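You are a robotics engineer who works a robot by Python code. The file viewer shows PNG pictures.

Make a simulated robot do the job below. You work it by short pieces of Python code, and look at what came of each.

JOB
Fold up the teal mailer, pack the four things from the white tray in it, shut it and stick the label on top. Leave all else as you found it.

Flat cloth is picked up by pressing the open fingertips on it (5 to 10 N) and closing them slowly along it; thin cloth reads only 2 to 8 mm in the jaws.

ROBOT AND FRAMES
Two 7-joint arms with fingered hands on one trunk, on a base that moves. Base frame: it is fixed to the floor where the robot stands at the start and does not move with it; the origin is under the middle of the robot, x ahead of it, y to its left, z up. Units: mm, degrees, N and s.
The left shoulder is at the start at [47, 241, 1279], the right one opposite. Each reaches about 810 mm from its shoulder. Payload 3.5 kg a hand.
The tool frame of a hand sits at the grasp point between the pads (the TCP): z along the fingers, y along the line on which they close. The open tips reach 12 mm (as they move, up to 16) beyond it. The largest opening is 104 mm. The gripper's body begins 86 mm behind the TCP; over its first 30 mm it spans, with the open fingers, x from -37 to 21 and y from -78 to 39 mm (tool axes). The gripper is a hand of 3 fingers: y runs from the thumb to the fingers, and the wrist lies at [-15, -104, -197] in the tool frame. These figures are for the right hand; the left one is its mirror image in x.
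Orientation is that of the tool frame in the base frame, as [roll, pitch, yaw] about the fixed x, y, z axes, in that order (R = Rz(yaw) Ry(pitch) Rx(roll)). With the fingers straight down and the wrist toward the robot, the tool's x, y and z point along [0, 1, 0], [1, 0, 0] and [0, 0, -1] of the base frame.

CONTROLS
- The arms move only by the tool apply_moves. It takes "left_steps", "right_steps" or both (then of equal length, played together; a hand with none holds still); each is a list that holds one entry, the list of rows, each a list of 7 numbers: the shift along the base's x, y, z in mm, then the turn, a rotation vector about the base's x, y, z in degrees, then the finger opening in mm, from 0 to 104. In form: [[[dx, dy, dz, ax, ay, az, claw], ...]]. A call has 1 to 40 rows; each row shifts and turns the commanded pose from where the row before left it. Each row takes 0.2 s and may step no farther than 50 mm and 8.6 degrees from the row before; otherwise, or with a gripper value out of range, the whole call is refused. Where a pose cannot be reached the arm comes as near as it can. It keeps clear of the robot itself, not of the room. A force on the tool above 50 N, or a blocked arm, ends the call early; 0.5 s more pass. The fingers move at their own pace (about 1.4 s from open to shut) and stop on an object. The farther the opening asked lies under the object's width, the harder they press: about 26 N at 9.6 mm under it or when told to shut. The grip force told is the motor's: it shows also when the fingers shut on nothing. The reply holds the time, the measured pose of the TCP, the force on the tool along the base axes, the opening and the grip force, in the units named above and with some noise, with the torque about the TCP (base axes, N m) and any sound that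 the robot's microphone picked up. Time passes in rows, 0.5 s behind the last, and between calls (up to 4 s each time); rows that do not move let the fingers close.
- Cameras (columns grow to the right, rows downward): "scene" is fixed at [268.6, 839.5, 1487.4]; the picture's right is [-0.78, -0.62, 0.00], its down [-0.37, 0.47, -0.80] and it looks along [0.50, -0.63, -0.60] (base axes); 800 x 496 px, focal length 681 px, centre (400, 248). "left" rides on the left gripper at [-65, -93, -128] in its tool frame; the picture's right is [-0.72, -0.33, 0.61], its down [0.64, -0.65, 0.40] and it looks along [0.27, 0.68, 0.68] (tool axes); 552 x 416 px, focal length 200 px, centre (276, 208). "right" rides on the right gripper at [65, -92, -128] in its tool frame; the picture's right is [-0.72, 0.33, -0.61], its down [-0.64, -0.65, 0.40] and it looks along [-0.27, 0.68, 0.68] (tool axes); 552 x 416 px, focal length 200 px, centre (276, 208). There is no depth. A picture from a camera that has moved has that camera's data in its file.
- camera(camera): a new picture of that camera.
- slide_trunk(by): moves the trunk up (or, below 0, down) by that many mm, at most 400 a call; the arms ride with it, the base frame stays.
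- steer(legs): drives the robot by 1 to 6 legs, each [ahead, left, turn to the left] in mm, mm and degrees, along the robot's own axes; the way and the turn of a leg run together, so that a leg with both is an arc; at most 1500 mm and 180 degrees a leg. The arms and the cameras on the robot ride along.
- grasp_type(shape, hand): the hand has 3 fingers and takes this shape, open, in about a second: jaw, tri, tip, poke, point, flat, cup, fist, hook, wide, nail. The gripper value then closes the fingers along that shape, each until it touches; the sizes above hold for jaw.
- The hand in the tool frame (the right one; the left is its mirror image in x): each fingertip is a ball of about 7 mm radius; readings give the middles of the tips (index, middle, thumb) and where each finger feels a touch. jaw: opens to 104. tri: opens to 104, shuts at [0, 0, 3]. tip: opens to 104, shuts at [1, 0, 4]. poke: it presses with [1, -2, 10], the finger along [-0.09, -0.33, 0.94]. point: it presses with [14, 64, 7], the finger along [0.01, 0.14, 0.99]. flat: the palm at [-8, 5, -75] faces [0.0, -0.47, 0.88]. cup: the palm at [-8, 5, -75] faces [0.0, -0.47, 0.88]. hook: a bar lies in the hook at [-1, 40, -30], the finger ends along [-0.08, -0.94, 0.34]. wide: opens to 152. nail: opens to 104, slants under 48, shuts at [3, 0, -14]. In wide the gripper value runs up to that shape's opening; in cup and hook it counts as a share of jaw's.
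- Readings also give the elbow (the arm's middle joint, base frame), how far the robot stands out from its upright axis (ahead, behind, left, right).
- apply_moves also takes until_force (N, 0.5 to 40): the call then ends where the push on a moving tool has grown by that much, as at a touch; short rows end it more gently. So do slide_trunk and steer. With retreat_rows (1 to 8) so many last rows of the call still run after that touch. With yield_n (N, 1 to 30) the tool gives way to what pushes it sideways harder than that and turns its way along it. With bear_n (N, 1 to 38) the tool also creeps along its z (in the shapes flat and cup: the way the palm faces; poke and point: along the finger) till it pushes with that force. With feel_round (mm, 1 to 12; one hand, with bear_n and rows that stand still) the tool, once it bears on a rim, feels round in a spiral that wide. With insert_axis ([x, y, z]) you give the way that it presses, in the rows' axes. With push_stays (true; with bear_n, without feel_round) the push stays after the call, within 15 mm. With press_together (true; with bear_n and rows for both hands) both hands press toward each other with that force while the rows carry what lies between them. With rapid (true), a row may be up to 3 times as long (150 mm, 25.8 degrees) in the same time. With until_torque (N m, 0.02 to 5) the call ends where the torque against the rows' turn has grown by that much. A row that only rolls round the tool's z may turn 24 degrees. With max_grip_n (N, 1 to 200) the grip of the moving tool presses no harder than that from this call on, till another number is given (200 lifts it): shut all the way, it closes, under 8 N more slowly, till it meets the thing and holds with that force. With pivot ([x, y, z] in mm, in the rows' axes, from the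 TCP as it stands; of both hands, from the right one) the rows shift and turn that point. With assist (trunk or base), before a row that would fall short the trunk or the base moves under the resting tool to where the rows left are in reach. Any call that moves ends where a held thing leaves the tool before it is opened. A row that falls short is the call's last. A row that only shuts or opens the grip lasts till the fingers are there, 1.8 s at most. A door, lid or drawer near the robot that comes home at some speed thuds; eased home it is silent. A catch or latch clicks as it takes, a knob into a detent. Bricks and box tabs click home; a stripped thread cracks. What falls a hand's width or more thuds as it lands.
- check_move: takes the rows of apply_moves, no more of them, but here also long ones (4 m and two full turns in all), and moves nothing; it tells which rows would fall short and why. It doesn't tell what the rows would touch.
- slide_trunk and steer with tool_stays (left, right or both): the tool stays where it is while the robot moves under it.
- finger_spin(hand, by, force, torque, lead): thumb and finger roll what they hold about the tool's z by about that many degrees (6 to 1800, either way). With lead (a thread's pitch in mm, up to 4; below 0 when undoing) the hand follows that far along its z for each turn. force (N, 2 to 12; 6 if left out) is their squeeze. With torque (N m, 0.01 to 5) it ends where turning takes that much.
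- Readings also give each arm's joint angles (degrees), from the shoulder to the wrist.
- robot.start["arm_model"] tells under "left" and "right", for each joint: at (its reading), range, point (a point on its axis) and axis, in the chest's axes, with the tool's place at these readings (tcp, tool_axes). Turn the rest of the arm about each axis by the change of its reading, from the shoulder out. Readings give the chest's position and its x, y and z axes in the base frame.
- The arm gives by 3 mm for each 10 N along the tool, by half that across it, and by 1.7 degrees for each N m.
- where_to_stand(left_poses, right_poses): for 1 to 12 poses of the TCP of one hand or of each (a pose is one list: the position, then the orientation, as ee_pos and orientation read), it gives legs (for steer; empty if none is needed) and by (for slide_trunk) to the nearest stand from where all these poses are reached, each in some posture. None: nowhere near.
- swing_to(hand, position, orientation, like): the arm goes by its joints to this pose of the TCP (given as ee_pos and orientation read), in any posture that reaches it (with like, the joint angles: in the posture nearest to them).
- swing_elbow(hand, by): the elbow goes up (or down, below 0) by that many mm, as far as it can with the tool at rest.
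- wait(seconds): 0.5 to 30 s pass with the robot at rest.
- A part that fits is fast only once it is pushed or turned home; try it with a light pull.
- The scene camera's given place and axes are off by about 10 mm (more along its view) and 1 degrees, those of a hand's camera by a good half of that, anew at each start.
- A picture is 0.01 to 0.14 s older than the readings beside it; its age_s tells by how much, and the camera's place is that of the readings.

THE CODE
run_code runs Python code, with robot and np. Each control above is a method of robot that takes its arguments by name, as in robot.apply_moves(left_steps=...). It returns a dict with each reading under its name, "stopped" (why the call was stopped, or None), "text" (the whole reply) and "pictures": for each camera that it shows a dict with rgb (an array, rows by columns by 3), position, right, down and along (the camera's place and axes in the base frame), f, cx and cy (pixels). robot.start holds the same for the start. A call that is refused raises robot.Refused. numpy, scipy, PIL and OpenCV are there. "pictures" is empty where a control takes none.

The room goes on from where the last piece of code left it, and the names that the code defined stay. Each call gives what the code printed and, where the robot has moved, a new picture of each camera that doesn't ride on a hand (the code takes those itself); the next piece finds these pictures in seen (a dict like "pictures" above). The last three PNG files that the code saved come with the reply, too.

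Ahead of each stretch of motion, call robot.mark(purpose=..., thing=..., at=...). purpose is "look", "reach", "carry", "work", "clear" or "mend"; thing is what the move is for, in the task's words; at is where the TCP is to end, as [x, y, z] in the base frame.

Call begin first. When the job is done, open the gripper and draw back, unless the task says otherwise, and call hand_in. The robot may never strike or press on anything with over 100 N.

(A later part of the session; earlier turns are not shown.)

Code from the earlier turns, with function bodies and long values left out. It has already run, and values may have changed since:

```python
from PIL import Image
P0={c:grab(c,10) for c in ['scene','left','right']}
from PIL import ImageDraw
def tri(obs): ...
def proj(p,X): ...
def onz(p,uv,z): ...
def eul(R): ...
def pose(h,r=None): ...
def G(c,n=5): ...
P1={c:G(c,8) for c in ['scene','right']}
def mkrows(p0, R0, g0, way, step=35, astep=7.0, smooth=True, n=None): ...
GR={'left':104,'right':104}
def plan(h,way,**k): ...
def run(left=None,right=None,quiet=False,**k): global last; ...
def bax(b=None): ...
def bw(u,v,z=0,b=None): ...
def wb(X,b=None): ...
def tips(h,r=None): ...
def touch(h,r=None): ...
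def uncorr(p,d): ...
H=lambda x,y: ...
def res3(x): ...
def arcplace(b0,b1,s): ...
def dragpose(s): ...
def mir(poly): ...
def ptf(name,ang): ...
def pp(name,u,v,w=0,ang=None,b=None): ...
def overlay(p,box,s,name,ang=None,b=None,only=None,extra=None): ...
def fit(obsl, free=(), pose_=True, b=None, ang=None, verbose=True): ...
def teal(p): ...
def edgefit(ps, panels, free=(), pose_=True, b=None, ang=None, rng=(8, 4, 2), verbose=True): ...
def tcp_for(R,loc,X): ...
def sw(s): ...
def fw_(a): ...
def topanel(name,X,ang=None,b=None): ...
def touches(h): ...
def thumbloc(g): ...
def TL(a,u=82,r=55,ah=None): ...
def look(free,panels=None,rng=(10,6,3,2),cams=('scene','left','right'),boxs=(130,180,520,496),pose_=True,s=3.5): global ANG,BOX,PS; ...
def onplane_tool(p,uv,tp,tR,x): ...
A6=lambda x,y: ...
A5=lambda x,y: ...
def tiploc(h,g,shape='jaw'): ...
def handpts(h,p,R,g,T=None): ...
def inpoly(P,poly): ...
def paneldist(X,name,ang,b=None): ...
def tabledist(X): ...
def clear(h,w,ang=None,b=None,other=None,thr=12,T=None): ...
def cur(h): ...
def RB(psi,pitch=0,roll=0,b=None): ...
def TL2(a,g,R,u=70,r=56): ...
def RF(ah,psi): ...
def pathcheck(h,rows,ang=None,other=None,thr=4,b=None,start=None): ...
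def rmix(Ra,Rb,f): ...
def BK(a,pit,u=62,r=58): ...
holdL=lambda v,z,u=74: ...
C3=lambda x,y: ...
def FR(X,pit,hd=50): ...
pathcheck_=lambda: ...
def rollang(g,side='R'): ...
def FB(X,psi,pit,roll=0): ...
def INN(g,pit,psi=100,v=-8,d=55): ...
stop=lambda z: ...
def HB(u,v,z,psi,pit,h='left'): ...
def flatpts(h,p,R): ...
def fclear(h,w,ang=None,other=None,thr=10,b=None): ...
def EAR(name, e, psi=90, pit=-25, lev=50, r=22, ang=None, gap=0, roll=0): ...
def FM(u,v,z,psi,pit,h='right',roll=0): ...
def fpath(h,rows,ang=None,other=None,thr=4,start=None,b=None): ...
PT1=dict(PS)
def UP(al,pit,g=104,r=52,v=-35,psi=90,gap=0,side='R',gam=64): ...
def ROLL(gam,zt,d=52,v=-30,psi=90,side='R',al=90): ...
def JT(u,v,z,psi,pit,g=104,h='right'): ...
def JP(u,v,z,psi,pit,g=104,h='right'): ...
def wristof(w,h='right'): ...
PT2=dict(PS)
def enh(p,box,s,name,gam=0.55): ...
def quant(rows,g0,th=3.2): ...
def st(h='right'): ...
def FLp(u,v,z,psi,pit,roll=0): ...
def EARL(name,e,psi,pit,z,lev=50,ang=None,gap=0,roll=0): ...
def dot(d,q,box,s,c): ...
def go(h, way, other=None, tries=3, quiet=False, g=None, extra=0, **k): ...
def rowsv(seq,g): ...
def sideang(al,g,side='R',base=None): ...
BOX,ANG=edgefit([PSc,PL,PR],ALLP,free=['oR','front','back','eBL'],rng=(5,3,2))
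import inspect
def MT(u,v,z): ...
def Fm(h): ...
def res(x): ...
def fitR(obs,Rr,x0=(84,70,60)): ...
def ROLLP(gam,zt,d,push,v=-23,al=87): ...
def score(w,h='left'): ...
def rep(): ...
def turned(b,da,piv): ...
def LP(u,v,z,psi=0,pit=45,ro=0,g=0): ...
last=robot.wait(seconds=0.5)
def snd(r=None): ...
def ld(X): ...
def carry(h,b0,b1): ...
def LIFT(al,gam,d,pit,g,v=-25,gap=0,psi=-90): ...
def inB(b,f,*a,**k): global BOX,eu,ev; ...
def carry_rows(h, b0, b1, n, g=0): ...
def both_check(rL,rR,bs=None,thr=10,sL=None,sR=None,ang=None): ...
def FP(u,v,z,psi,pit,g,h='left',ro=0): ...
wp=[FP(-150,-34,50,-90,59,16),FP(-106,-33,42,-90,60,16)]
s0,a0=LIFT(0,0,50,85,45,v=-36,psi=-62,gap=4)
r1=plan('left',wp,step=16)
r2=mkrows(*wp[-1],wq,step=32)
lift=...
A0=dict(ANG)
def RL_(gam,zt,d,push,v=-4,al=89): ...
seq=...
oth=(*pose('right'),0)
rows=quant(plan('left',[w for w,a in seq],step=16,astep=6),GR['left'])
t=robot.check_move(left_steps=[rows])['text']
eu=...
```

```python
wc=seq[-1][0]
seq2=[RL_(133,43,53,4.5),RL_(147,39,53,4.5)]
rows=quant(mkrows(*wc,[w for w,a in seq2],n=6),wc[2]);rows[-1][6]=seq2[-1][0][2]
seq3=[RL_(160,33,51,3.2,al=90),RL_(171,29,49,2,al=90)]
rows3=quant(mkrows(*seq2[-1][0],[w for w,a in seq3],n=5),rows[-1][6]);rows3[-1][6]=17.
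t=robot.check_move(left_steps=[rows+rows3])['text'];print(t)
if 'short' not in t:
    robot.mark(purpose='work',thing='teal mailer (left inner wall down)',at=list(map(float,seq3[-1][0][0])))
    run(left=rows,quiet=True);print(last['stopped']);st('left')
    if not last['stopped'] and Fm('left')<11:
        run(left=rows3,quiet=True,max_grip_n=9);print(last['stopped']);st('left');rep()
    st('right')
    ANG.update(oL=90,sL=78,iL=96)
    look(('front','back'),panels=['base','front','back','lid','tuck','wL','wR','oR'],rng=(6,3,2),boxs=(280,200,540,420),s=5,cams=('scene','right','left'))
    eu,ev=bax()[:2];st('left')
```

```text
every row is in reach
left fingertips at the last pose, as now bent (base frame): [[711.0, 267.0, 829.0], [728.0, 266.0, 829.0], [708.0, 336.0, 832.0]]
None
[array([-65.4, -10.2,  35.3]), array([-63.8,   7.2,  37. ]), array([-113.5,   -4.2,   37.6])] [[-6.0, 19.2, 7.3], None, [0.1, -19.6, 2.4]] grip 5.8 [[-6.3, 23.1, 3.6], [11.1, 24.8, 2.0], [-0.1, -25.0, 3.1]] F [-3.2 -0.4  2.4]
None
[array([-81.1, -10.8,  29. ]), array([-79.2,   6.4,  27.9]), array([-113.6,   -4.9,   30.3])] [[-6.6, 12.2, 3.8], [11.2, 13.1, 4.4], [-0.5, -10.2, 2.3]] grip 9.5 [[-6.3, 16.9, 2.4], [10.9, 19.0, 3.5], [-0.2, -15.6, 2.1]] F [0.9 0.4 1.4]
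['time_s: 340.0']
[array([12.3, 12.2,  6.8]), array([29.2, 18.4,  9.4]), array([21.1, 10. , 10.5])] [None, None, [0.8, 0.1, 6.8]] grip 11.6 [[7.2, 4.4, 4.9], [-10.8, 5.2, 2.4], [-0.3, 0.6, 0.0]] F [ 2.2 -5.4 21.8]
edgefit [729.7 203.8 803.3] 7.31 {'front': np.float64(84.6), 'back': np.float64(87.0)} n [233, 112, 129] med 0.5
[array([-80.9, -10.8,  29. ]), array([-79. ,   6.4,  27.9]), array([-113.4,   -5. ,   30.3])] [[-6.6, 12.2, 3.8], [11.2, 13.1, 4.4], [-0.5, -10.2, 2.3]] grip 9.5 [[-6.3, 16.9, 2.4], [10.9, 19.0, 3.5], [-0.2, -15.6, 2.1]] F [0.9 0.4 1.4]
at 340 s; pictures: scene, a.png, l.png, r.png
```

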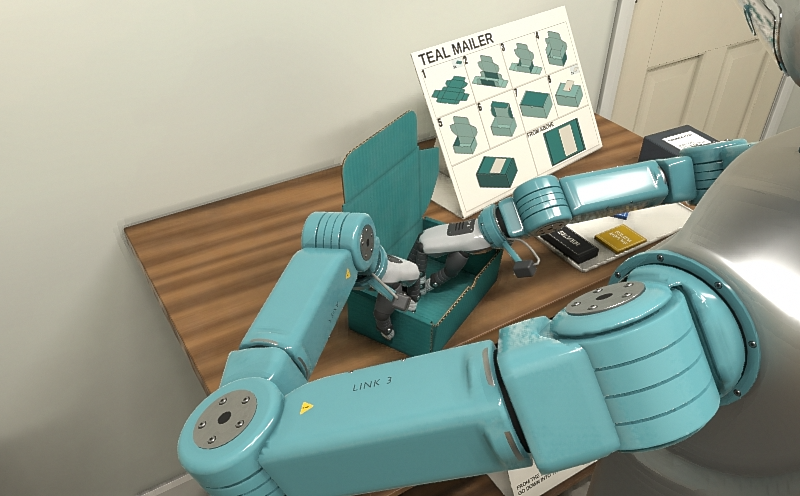

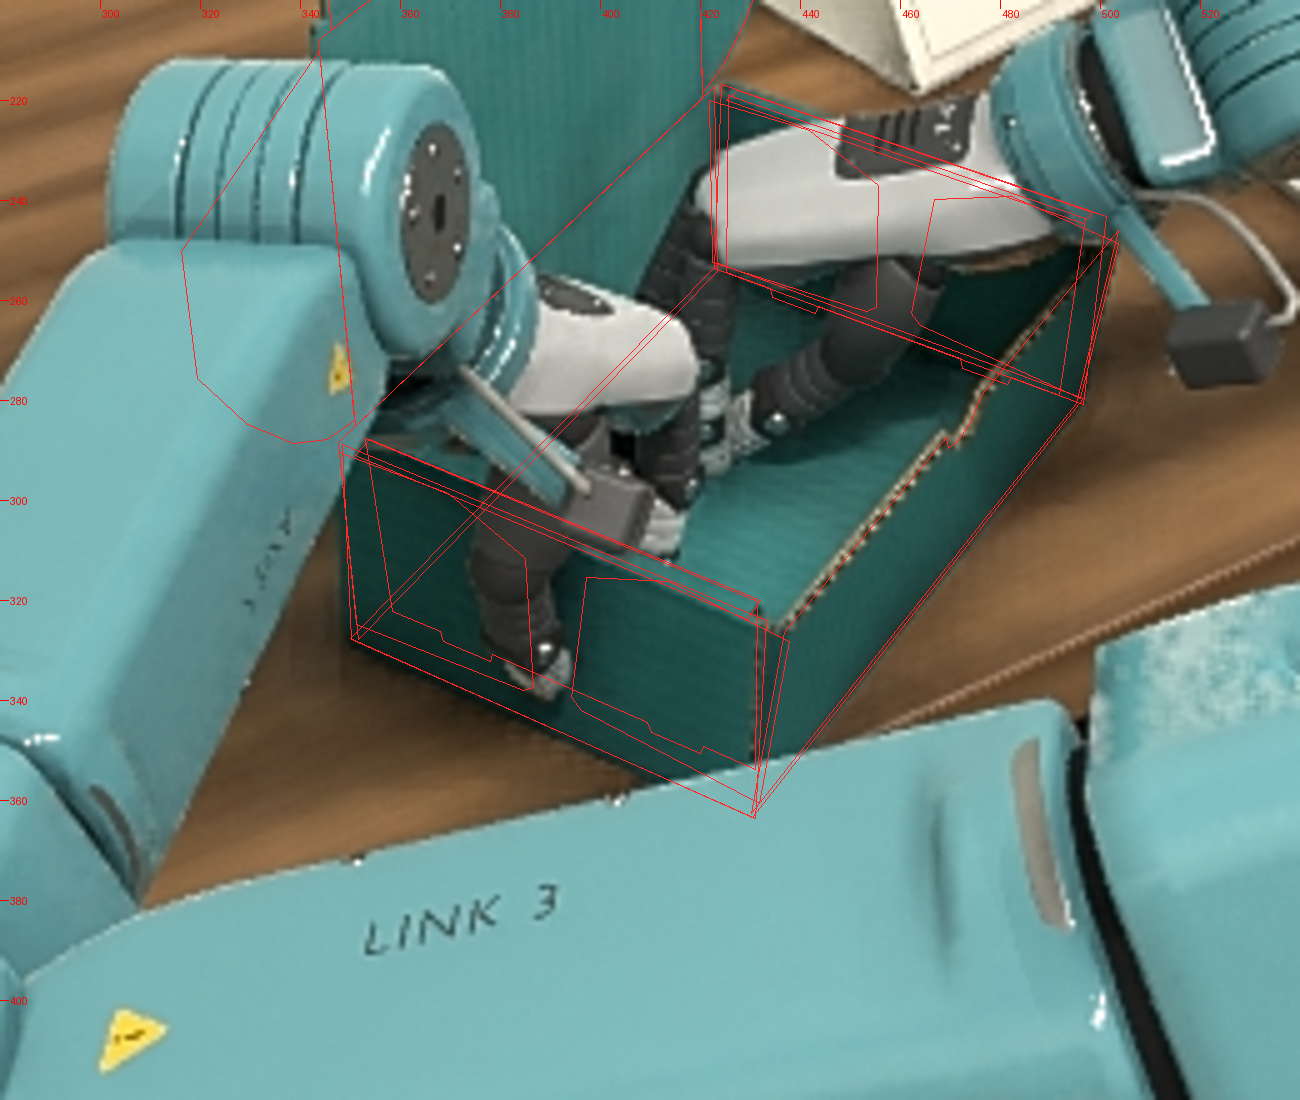

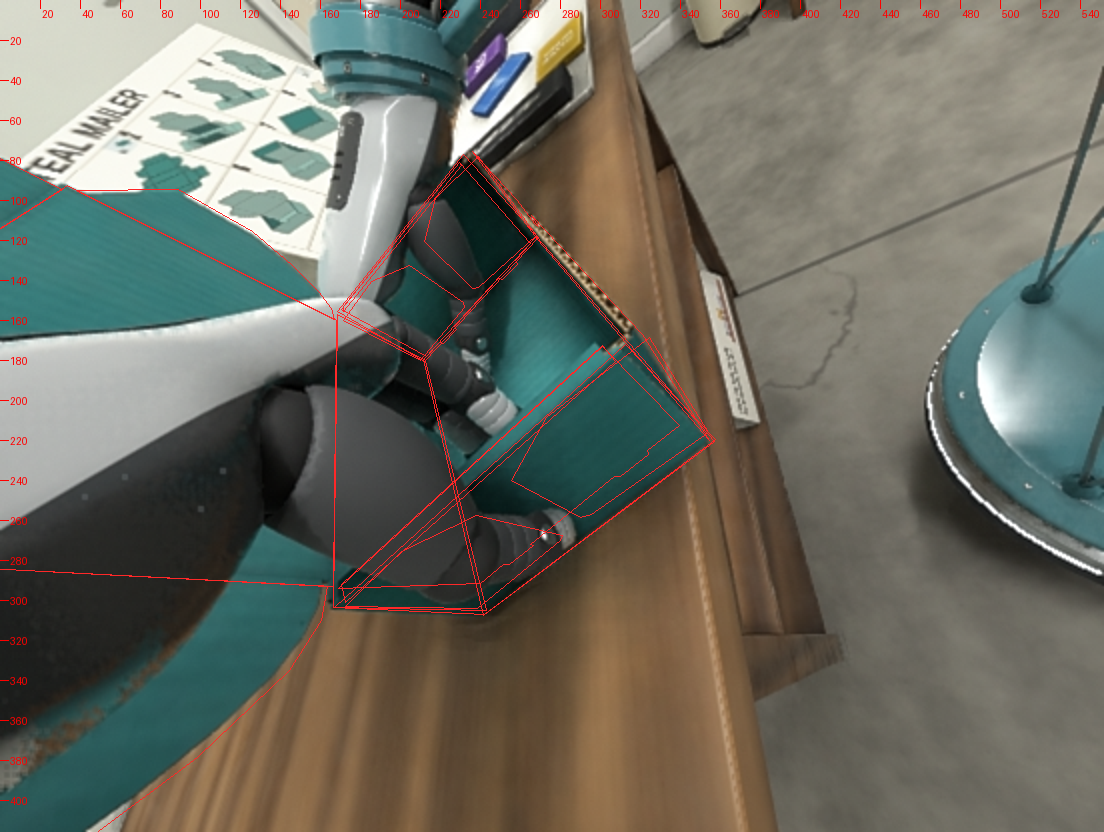

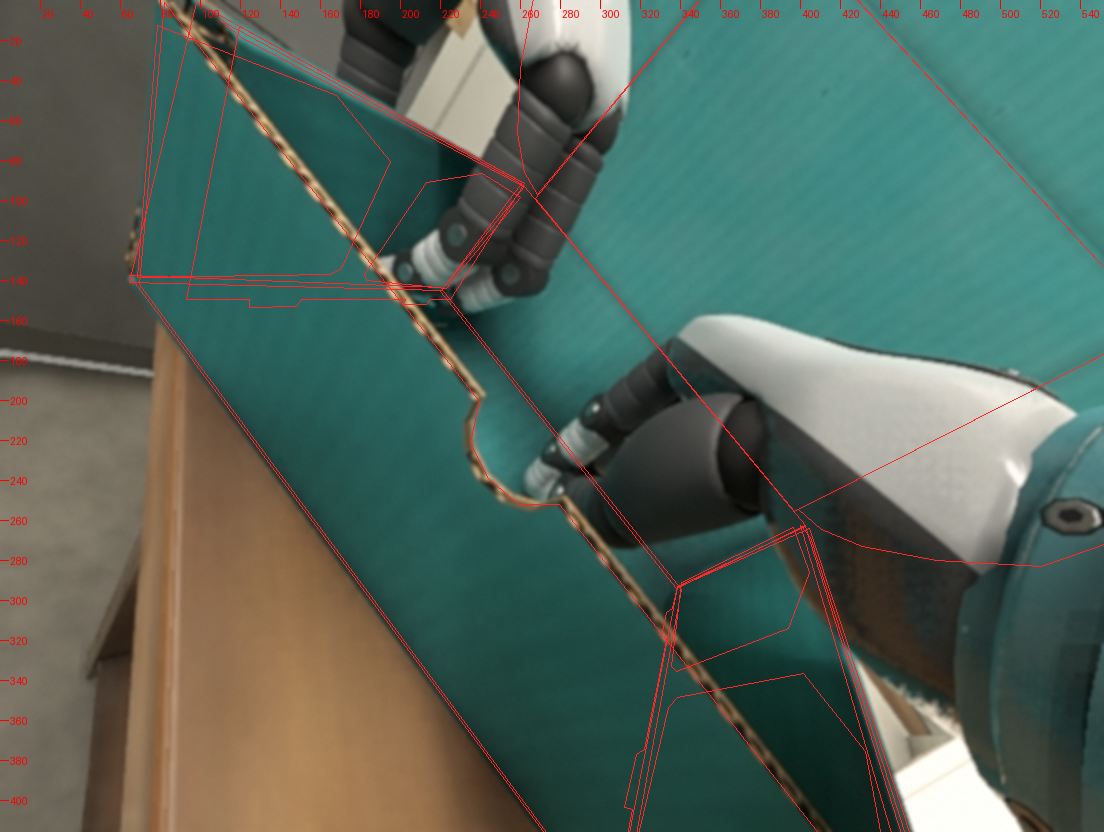

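```python
wc=seq3[-1][0]
wl=(bw(-102.3,-2,29),RB(-90,8,-10),12)
print((wl[1]@[0,0,-1])@ev,clear('left',wl,thr=14))
TR=np.array(last['right_fingertips'])
def RPs(u,v,z,psi=5,pit=40,k=0):
    R=RB(psi,pit);return (tcp_for(R,TR[k],bw(u,v,z)),R,0)
ANG.update(sL=72,iL=104)
for v in (-36,-40,-44):
    for psi in (-5,5,15):
        w=RPs(-101,v,83,psi);print(v,psi,clear('right',w,other=wl,thr=16,T=TR),wristof(w).round(0))
```

```text
0.17195824553872419 eFL/index:8+thumb:2 eBL/middle:8+thumb:5 oL/index:10+middle:10+thumb:-1 sL/middleP:13 iL/index:-2+middle:-2+middleP:10+thumb:10 wL/wrist:13
-36 -5 front/thumb:16 eFL/index:7+thumb:11 oL/index:5+thumb:10 sL/index:0+middle:14+thumb:4 iL/index:1+middle:13+thumb:4 [469. 269. 971.]
-36 5 front/thumb:16 eFL/index:7+thumb:12 oL/index:5+thumb:11 sL/index:0+middle:14+thumb:5 iL/index:1+middle:13+thumb:5 [478. 232. 971.]
-36 15 eFL/index:7+thumb:12 oL/index:5+thumb:11 sL/index:0+middle:14+thumb:6 iL/index:1+middle:13+thumb:5 [493. 198. 971.]
-40 -5 front/thumb:14 eFL/index:7+thumb:11 oL/index:5+thumb:10 sL/index:0+middle:14+thumb:4 iL/index:1+middle:13+thumb:4 [465. 268. 971.]
-40 5 front/thumb:15 eFL/index:7+thumb:12 oL/index:5+thumb:11 sL/index:0+middle:14+thumb:5 iL/index:1+middle:13+thumb:5 [474. 232. 971.]
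-40 15 front/thumb:15 eFL/index:7+thumb:12 oL/index:5+thumb:11 sL/index:0+middle:14+thumb:6 iL/index:1+middle:13+thumb:5 [489. 198. 971.]
-44 -5 front/thumb:13 eFL/index:7+thumb:12 oL/index:5+thumb:10 sL/index:0+middle:14+thumb:4 iL/index:1+middle:13+thumb:4 [461. 268. 971.]
-44 5 front/thumb:13 eFL/index:7+thumb:12 oL/index:5+thumb:11 sL/index:0+middle:14+thumb:5 iL/index:1+middle:13+thumb:5 [470. 231. 971.]
-44 15 front/thumb:14 eFL/index:7+thumb:13 oL/index:5+thumb:11 sL/index:0+middle:14+thumb:6 iL/index:1+middle:13+thumb:5 [485. 197. 971.]
at 340 s; pictures: none, as the robot has not moved
```

```python
wl=(bw(-102,-3,29),RB(-90,4,-4),13)
print(clear('right',RPs(-101,-39,80,8),other=wl,thr=16,T=TR))
rows=mkrows(*wc,[wl],n=3)
for r in rows: r[6]=13.
robot.mark(purpose='work',thing='teal mailer (left inner wall down)',at=list(map(float,wl[0])))
run(left=rows+[[0]*6+[13.]]*2,quiet=True,max_grip_n=18);print(last['stopped']);st('left');rep()
pR,RR=pose('right')
wR=[(pR+[0,0,25],RR,0),(pR+[0,0,75]-8*eu-12*ev,RB(18,22),0),RPs(-45,-42,105,12,35),RPs(-101,-39,90,8,40)]
r2=plan('right',wR,step=30,astep=7)
pathcheck('right',r2,other=wl,thr=9);print(len(r2),robot.check_move(right_steps=[r2])['text'])
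```

```text
front/thumb:12 eFL/index:4+thumb:10 oL/index:2+thumb:9 sL/index:-3+middle:13+thumb:3 iL/index:-2+middle:12+thumb:3
None
[array([-92.5, -10. ,  28.4]), array([-92.3,   5.9,  27.3]), array([-112.8,   -4.9,   27.6])] [[-5.1, 5.2, 2.1], [9.7, 4.9, 0.4], [0.0, -4.8, 0.7]] grip 14.7 [[-5.4, 10.4, 1.6], [10.6, 10.6, 1.7], [-0.2, -9.9, 0.8]] F [-5.  -2.6  4. ]
['time_s: 341.5']
  row 7 sL/thumb:6 iL/thumb:6
7 every row is in reach
right fingertips at the last pose, as now bent (base frame): [[680.0, 297.0, 881.0], [685.0, 280.0, 882.0], [678.0, 288.0, 881.0]]
at 342 s; pictures: scene
```

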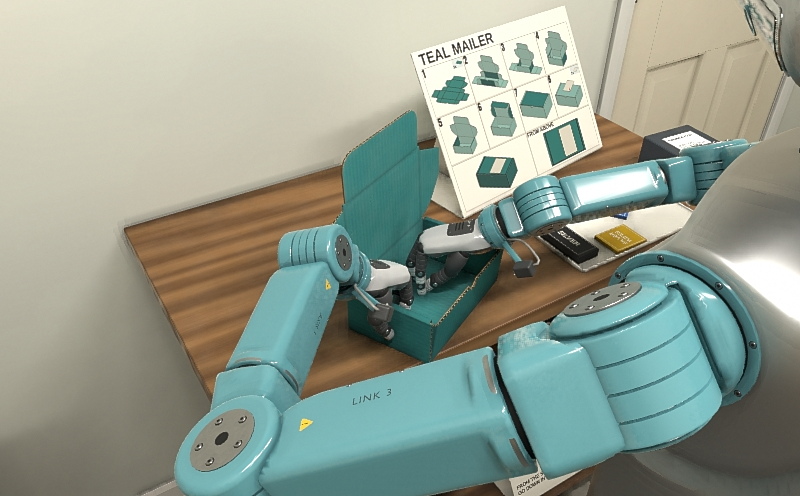

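```python
wR=[(pR+[0,0,30],RR,0),(pR+[0,0,85]-8*eu-12*ev,RB(18,22),0),RPs(-45,-42,116,12,35),RPs(-99,-39,103,8,40)]
r2=plan('right',wR,step=28,astep=7)
robot.mark(purpose='reach',thing='teal mailer (top of the left wall)',at=list(map(float,wR[-1][0])))
run(right=r2,quiet=True);print(last['stopped']);rep()
look(('front','back'),panels=['base','front','back','lid','tuck','wL','wR','oR','oL'],rng=(6,3,2),boxs=(280,200,540,420),s=5,cams=('scene','right','left'))
eu,ev=bax()[:2];st('left');st('right')
L=PS['left'];Rr=PS['right']
ex=[pp('sL',-188,-62.5,-2.5),pp('oL',-181.3,-67.5,-2.5),pp('sL',-188,62.5,-2.5)]+list(tips('right'))
q=proj(Rr,ex[3]).round().astype(int);overlay(Rr,(q[0]-45,q[1]-35,q[0]+45,q[1]+55),11,'r.png',only=[],extra=ex)
q=proj(L,ex[3]).round().astype(int);overlay(L,(q[0]-45,q[1]-35,q[0]+45,q[1]+55),11,'l.png',only=[],extra=ex)
```

```text
None
['time_s: 343.6']
edgefit [731.7 202.9 803.3] 6.1 {'front': np.float64(86.2), 'back': np.float64(87.2)} n [251, 208, 147] med 0.65
[array([-90.8, -11.1,  27.1]), array([-89.3,   6.1,  27.5]), array([-113.7,   -5.4,   25.3])] [[-5.8, 4.9, 3.6], None, [0.5, -4.8, 2.5]] grip 0.8 [[-6.1, 10.9, 4.0], [11.0, 12.9, 2.6], [0.2, -11.9, 3.9]] F [-0.   0.9  1.4]
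[array([-96.4, -41.8,  90.5]), array([-78.8, -38.9,  92.6]), array([-87.7, -45. ,  90.6])] None grip 11.6 [[7.0, 3.9, 3.9], [-10.8, 5.2, 2.4], [-1.0, 0.5, 1.0]] F [-0.3  0.3  0.2]
at 344 s; pictures: scene, a.png, r.png, l.png
```

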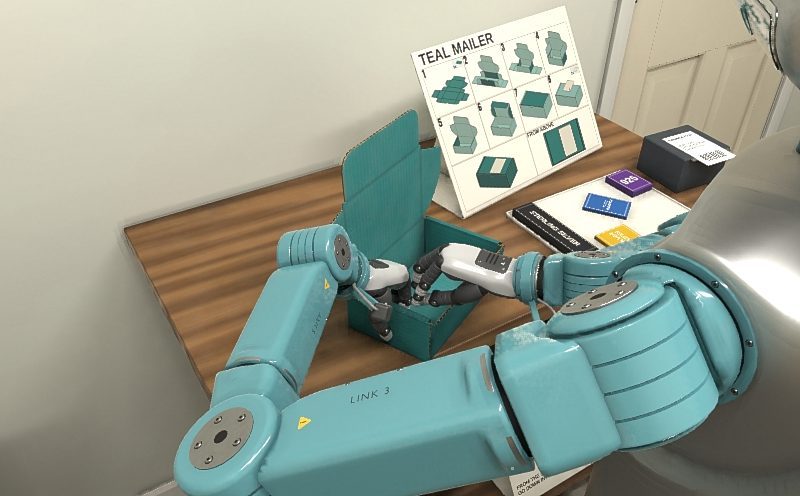

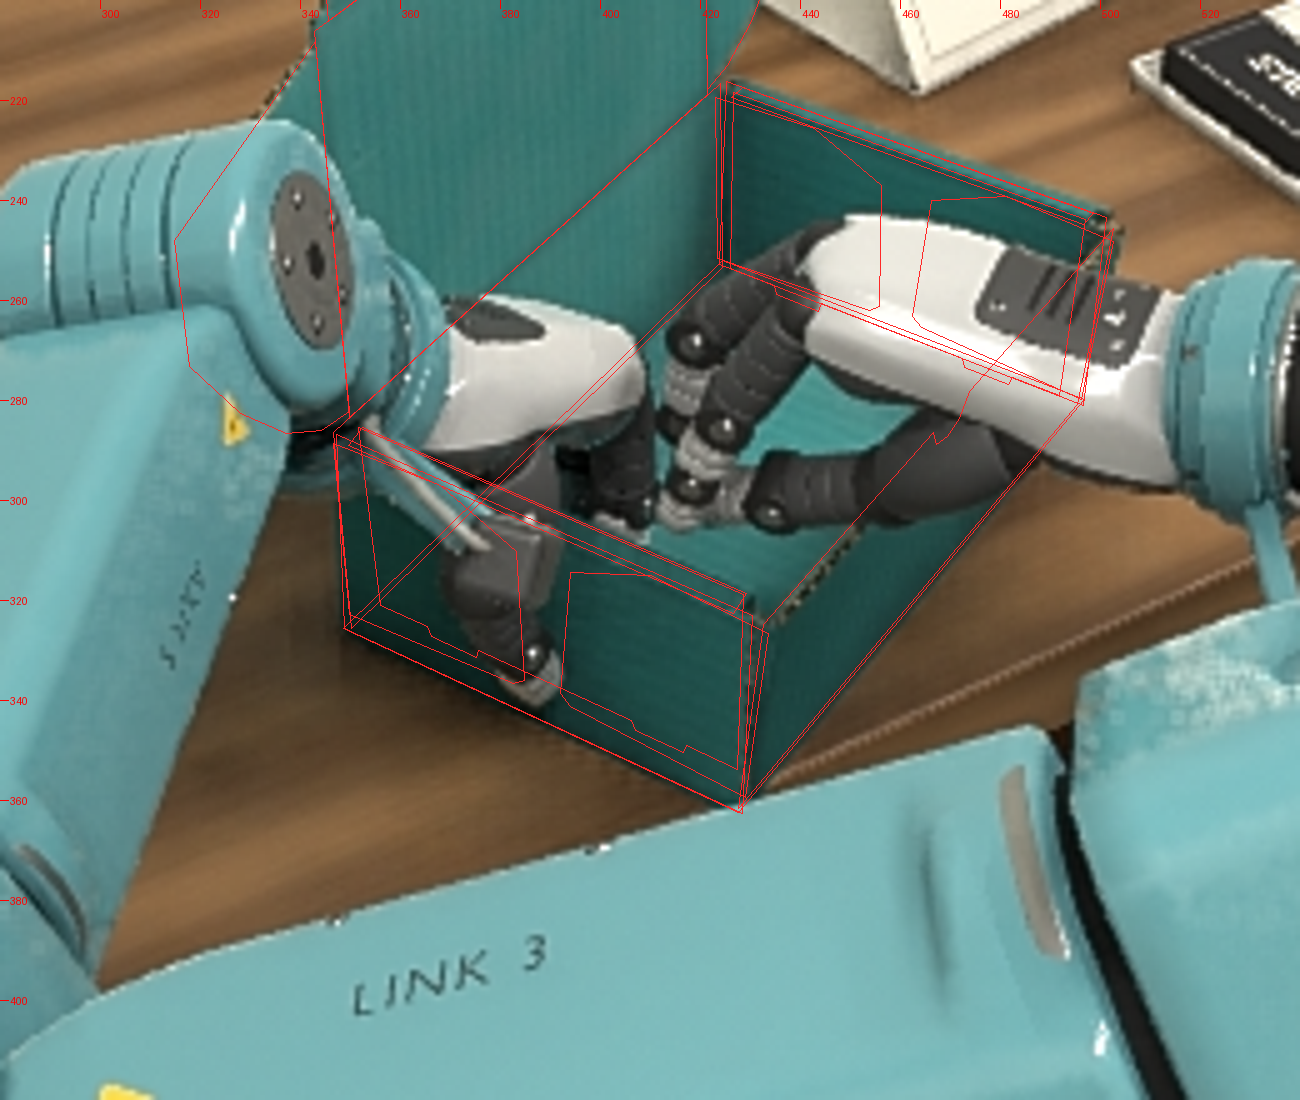

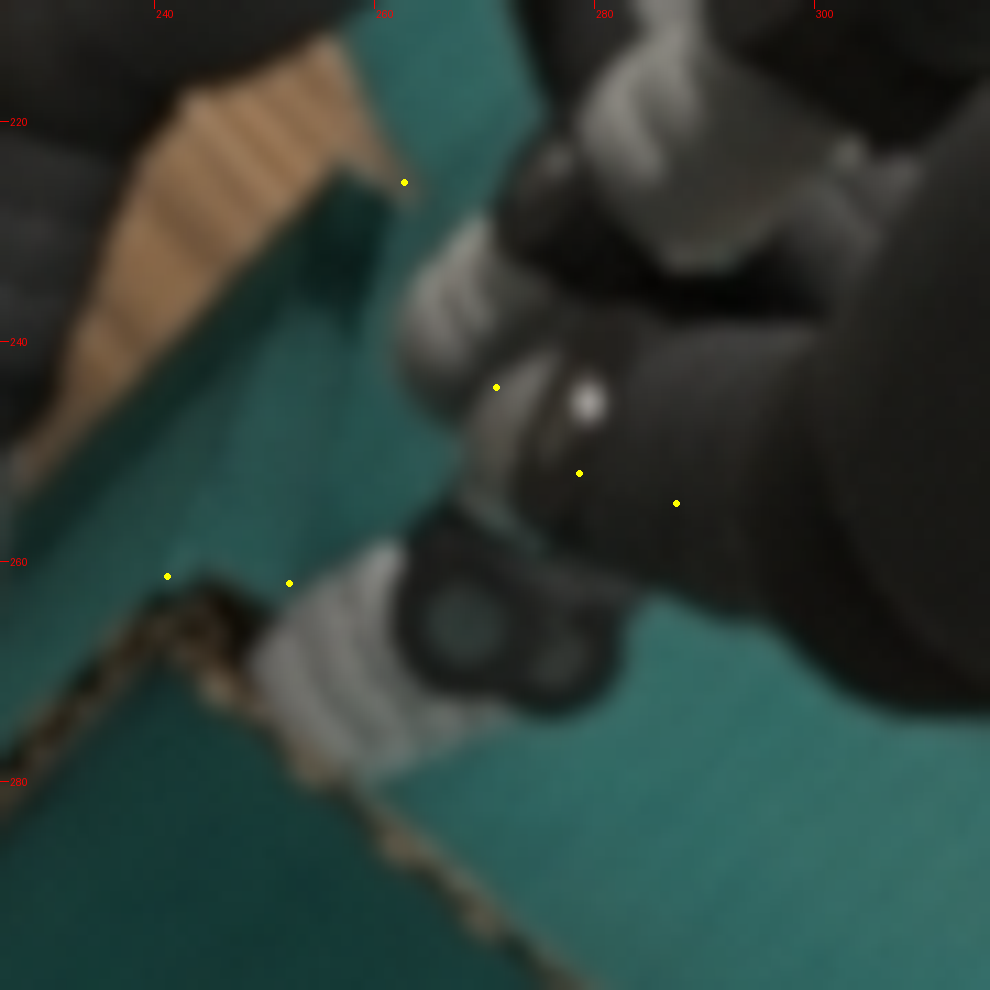

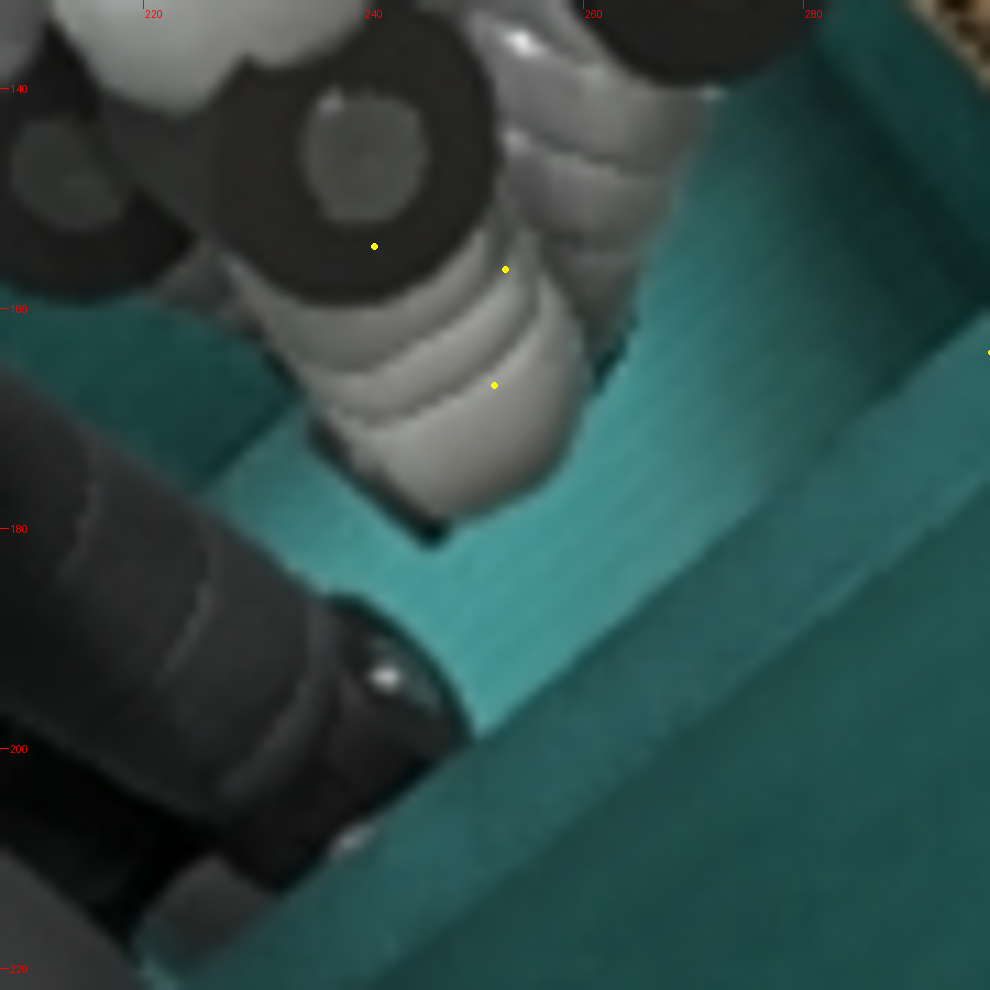

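```python
robot.mark(purpose='work',thing='teal mailer (press the left wall top, tabs into slots)',at=list(map(float,pose('right')[0]-3*eu+[0,0,-13])))
rows=rowsv([(-3.2,0.5,-4.5),(0,0,-4.5),(0,-0.8,-4),(0,-0.8,-3.5),(0,-0.8,-3),(0,-0.6,-2.5),(0,0,0)],0)
run(right=rows,quiet=True);print(last['stopped']);st('left');st('right');rep()
print([None if t is None else (wb(t)-wb(c)).round(1) for t,c in zip(touches('right'),tips('right'))])
if not snd() and last['right_ft_force'][2]>12:
    run(left=rowsv([(-0.7,0,0)]*2+[(0,0,0)]*5,0),quiet=True,max_grip_n=13);print(last['stopped']);st('left');st('right');rep()
Rr=G('right',2);enh(Rr,(215,205,305,295),11,'r.png',0.6)
```

```text
None
[array([-91.2, -11.4,  26.7]), array([-89. ,   5.9,  25.9]), array([-115.4,   -5.8,   26.6])] [[-6.7, 5.0, 3.9], None, None] grip 0.2 [[-6.1, 10.9, 4.0], [11.1, 13.5, 3.8], [0.0, -13.1, 2.2]] F [ 0.3  0.4 -0.5]
[array([-101.3,  -42.4,   78.3]), array([-83.7, -40.1,  77.5]), array([-92.3, -48.8,  74.5])] [[5.5, 3.8, 7.2], None, None] grip 5.2 [[6.3, 7.1, 4.7], [-11.4, 6.1, 4.9], [-1.5, -1.3, 2.5]] F [ 0.4 -0.8 12.9]
['time_s: 345.4', 'heard: click, click']
[array([ 0.9, -0.8, -4. ]), None, None]
at 345 s; pictures: scene, r.png
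```

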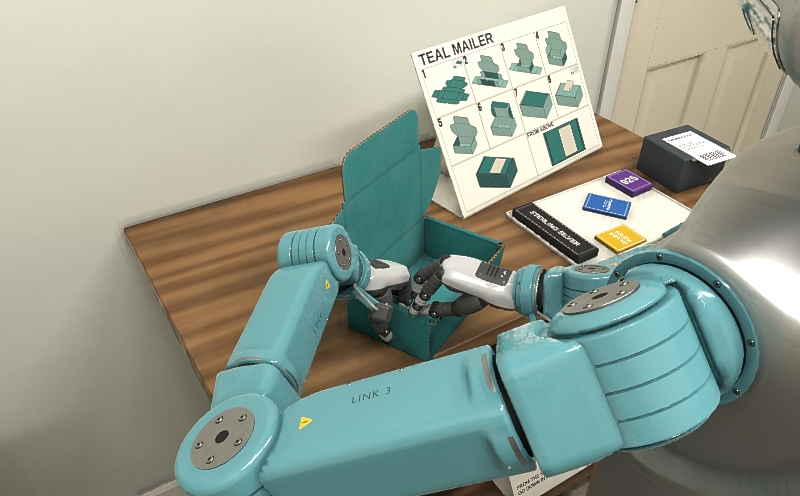

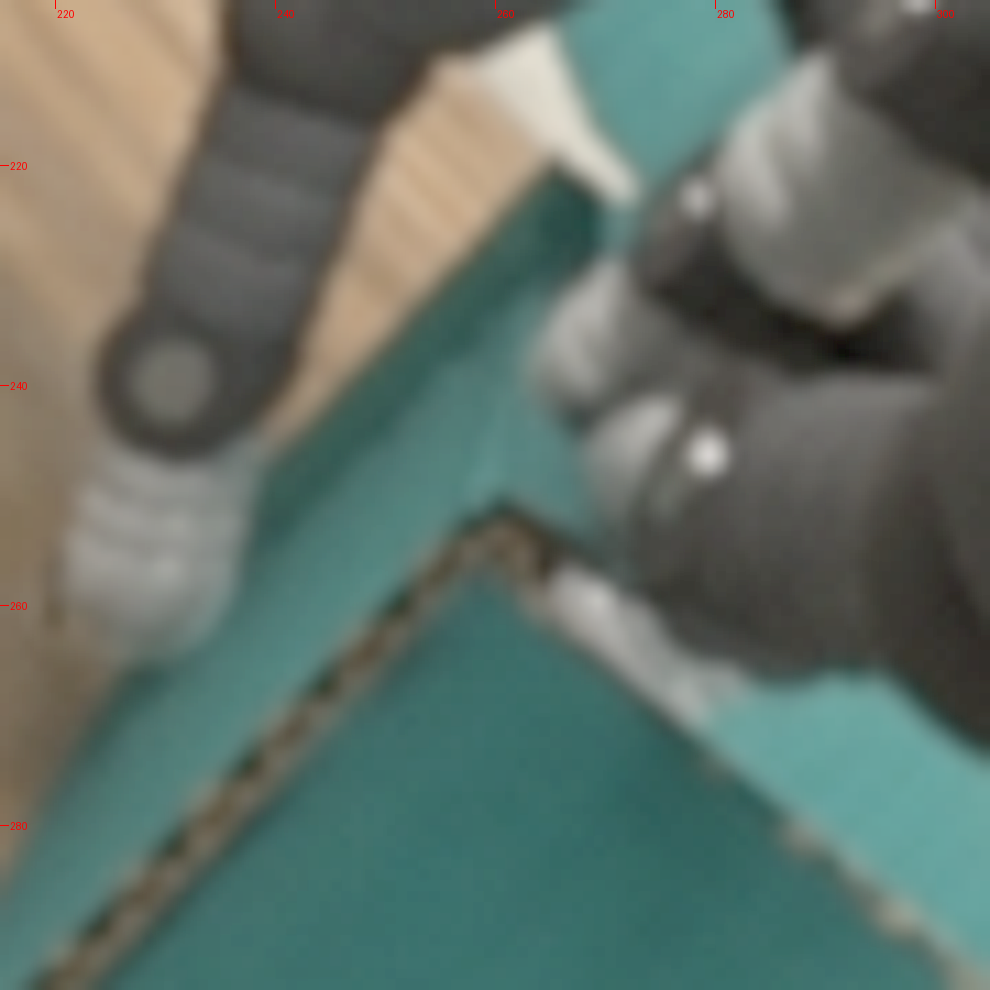

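```python
SC=G('scene',12)
enh(SC,(405,0,610,225),5.5,'a.png',1.0)
enh(SC,(495,115,745,285),5.2,'l.png',0.8)
enh(PT2['scene'],(495,115,745,285),5.2,'r.png',0.8)
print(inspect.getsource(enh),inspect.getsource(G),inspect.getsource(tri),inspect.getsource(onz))
print({k:list(v.keys()) if isinstance(v,dict) else None for k,v in dict(P0=P0,P1=P1,PT1=PT1,PT2=PT2).items()})
```

```text
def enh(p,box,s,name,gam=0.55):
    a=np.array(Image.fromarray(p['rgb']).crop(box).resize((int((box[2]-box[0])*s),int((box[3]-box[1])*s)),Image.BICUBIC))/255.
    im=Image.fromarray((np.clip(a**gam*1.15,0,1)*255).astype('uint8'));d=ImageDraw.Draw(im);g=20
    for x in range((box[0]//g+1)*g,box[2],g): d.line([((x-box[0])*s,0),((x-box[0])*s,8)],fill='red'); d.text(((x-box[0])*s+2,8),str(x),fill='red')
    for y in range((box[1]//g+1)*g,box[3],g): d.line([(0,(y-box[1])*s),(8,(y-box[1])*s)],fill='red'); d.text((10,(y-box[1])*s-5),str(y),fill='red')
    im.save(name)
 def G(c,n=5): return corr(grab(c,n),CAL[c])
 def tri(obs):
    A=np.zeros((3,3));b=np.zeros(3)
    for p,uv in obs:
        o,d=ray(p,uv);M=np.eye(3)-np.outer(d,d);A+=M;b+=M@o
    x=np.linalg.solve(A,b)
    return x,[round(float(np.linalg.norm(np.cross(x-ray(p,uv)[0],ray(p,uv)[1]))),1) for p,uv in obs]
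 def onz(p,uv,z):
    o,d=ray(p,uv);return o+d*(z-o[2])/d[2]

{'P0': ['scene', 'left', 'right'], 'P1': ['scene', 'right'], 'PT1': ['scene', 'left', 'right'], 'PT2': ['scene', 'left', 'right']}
at 345 s; pictures: a.png, l.png, r.png
```

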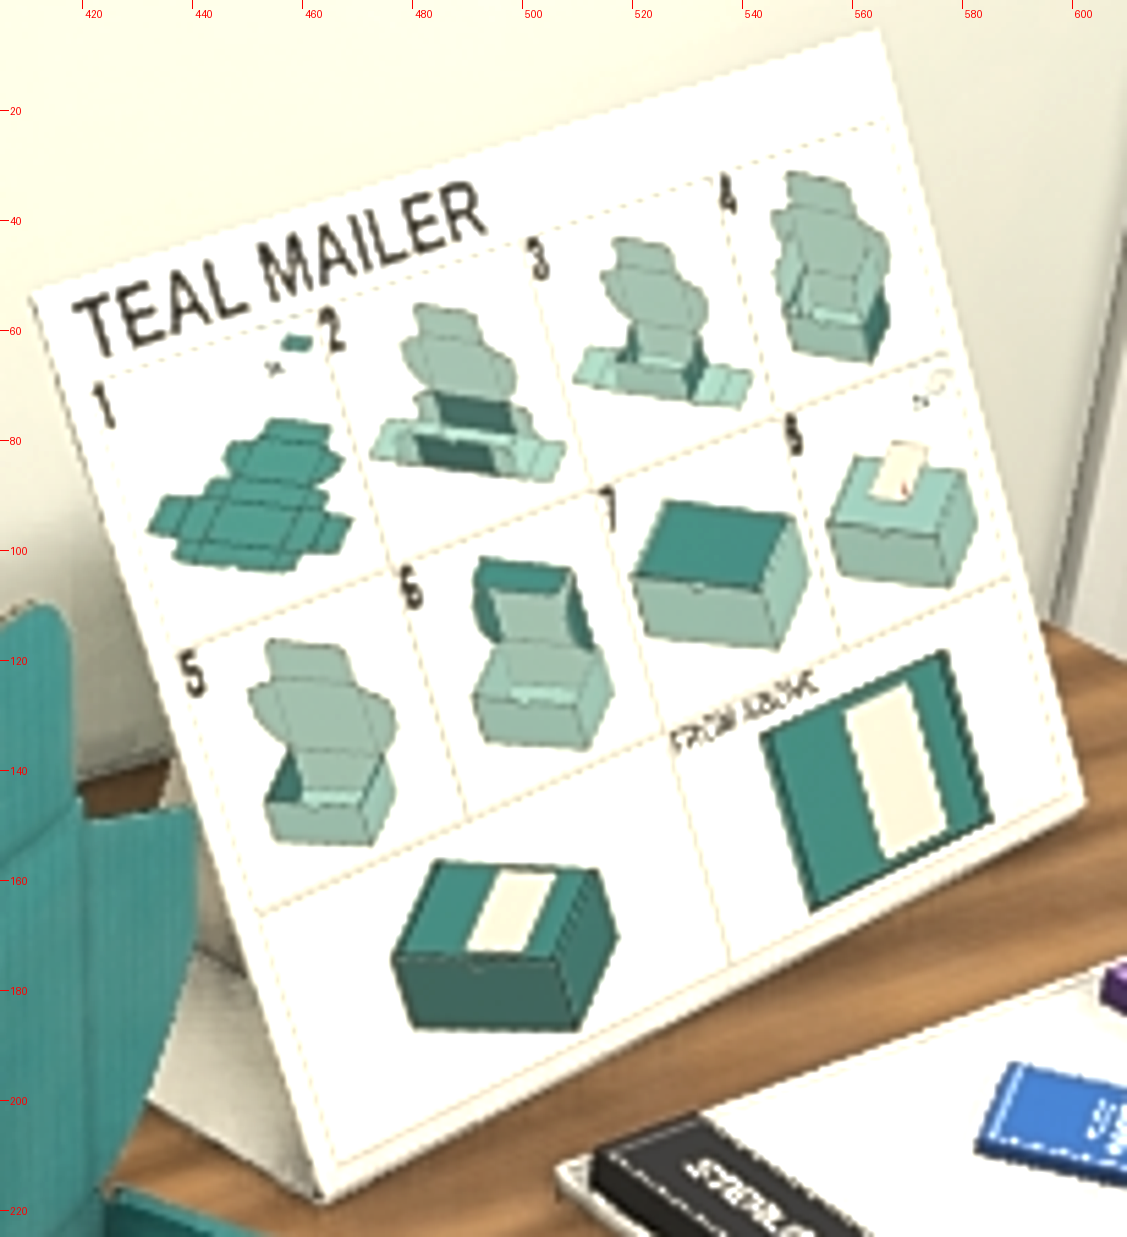

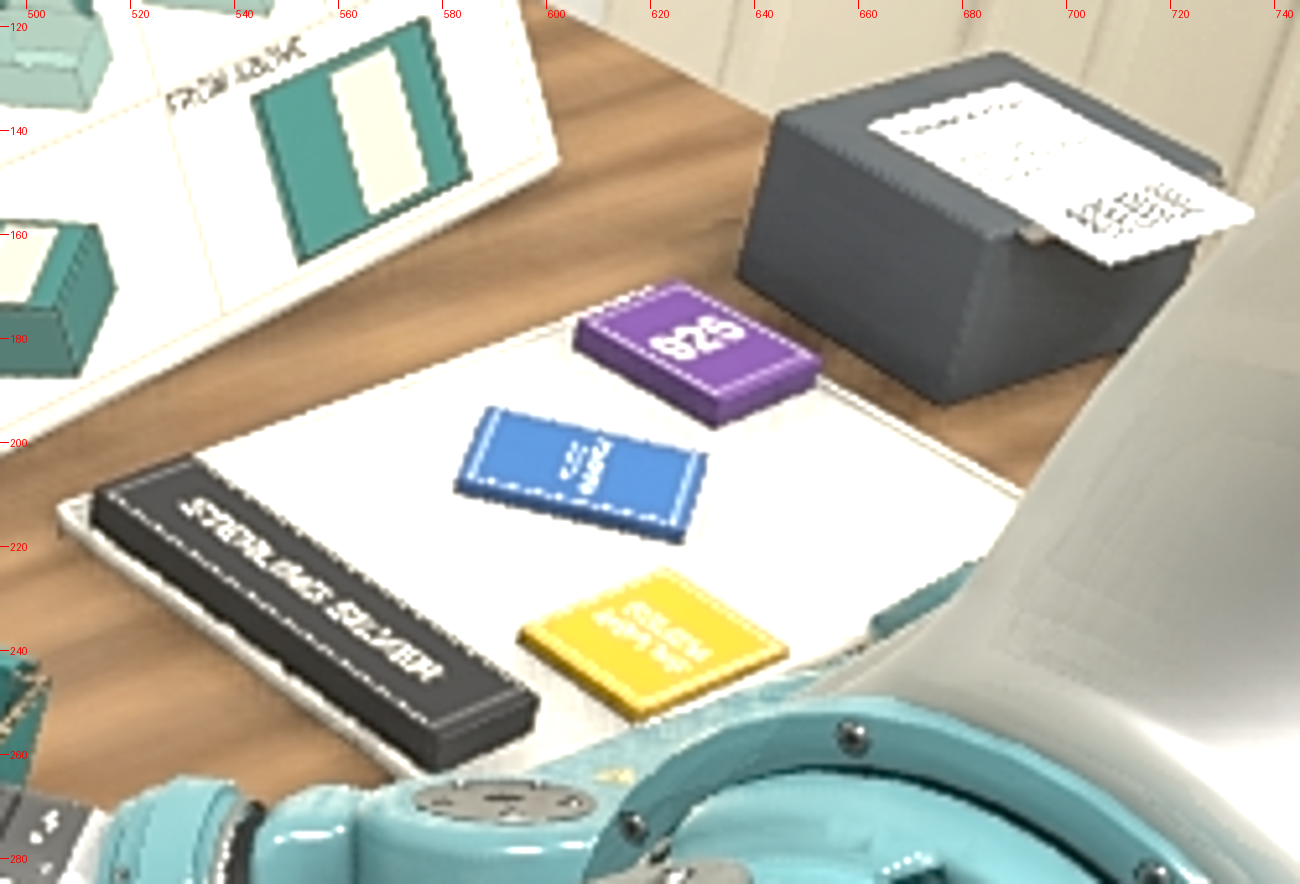

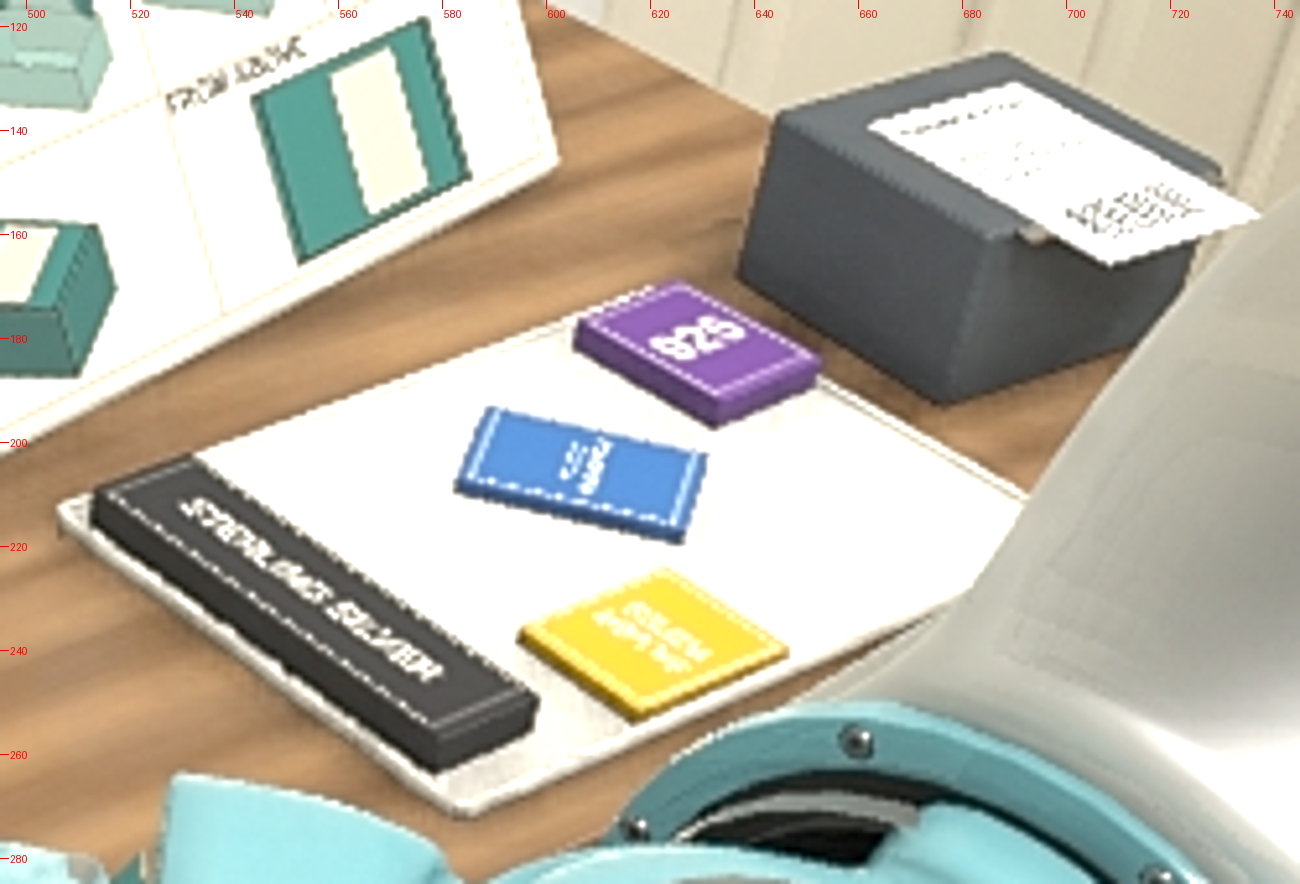

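```python
Lnow=G('left',6)
cands={'P0l':P0['left'],'P0r':P0['right'],'P1r':P1['right'],'PT1l':PT1['left'],'PT1r':PT1['right'],'PT2l':PT2['left'],'PT2r':PT2['right'],'Lnow':Lnow}
im=Image.new('RGB',(552*3,416*3))
for i,(k,p) in enumerate(cands.items()):
    t=Image.fromarray(p['rgb']);ImageDraw.Draw(t).text((5,5),k,fill='red');im.paste(t,(552*(i%3),416*(i//3)));print(k,p['position'].round(0))
im.save('a.png')
```

```text
P0l [ 220.  268. 1044.]
P0r [ 400.   80. 1152.]
P1r [ 401.   82. 1023.]
PT1l [719. 405. 915.]
PT1r [ 565.   71. 1018.]
PT2l [720. 403. 904.]
PT2r [450. 219. 778.]
Lnow [644. 392. 948.]
at 345 s; pictures: a.png
```

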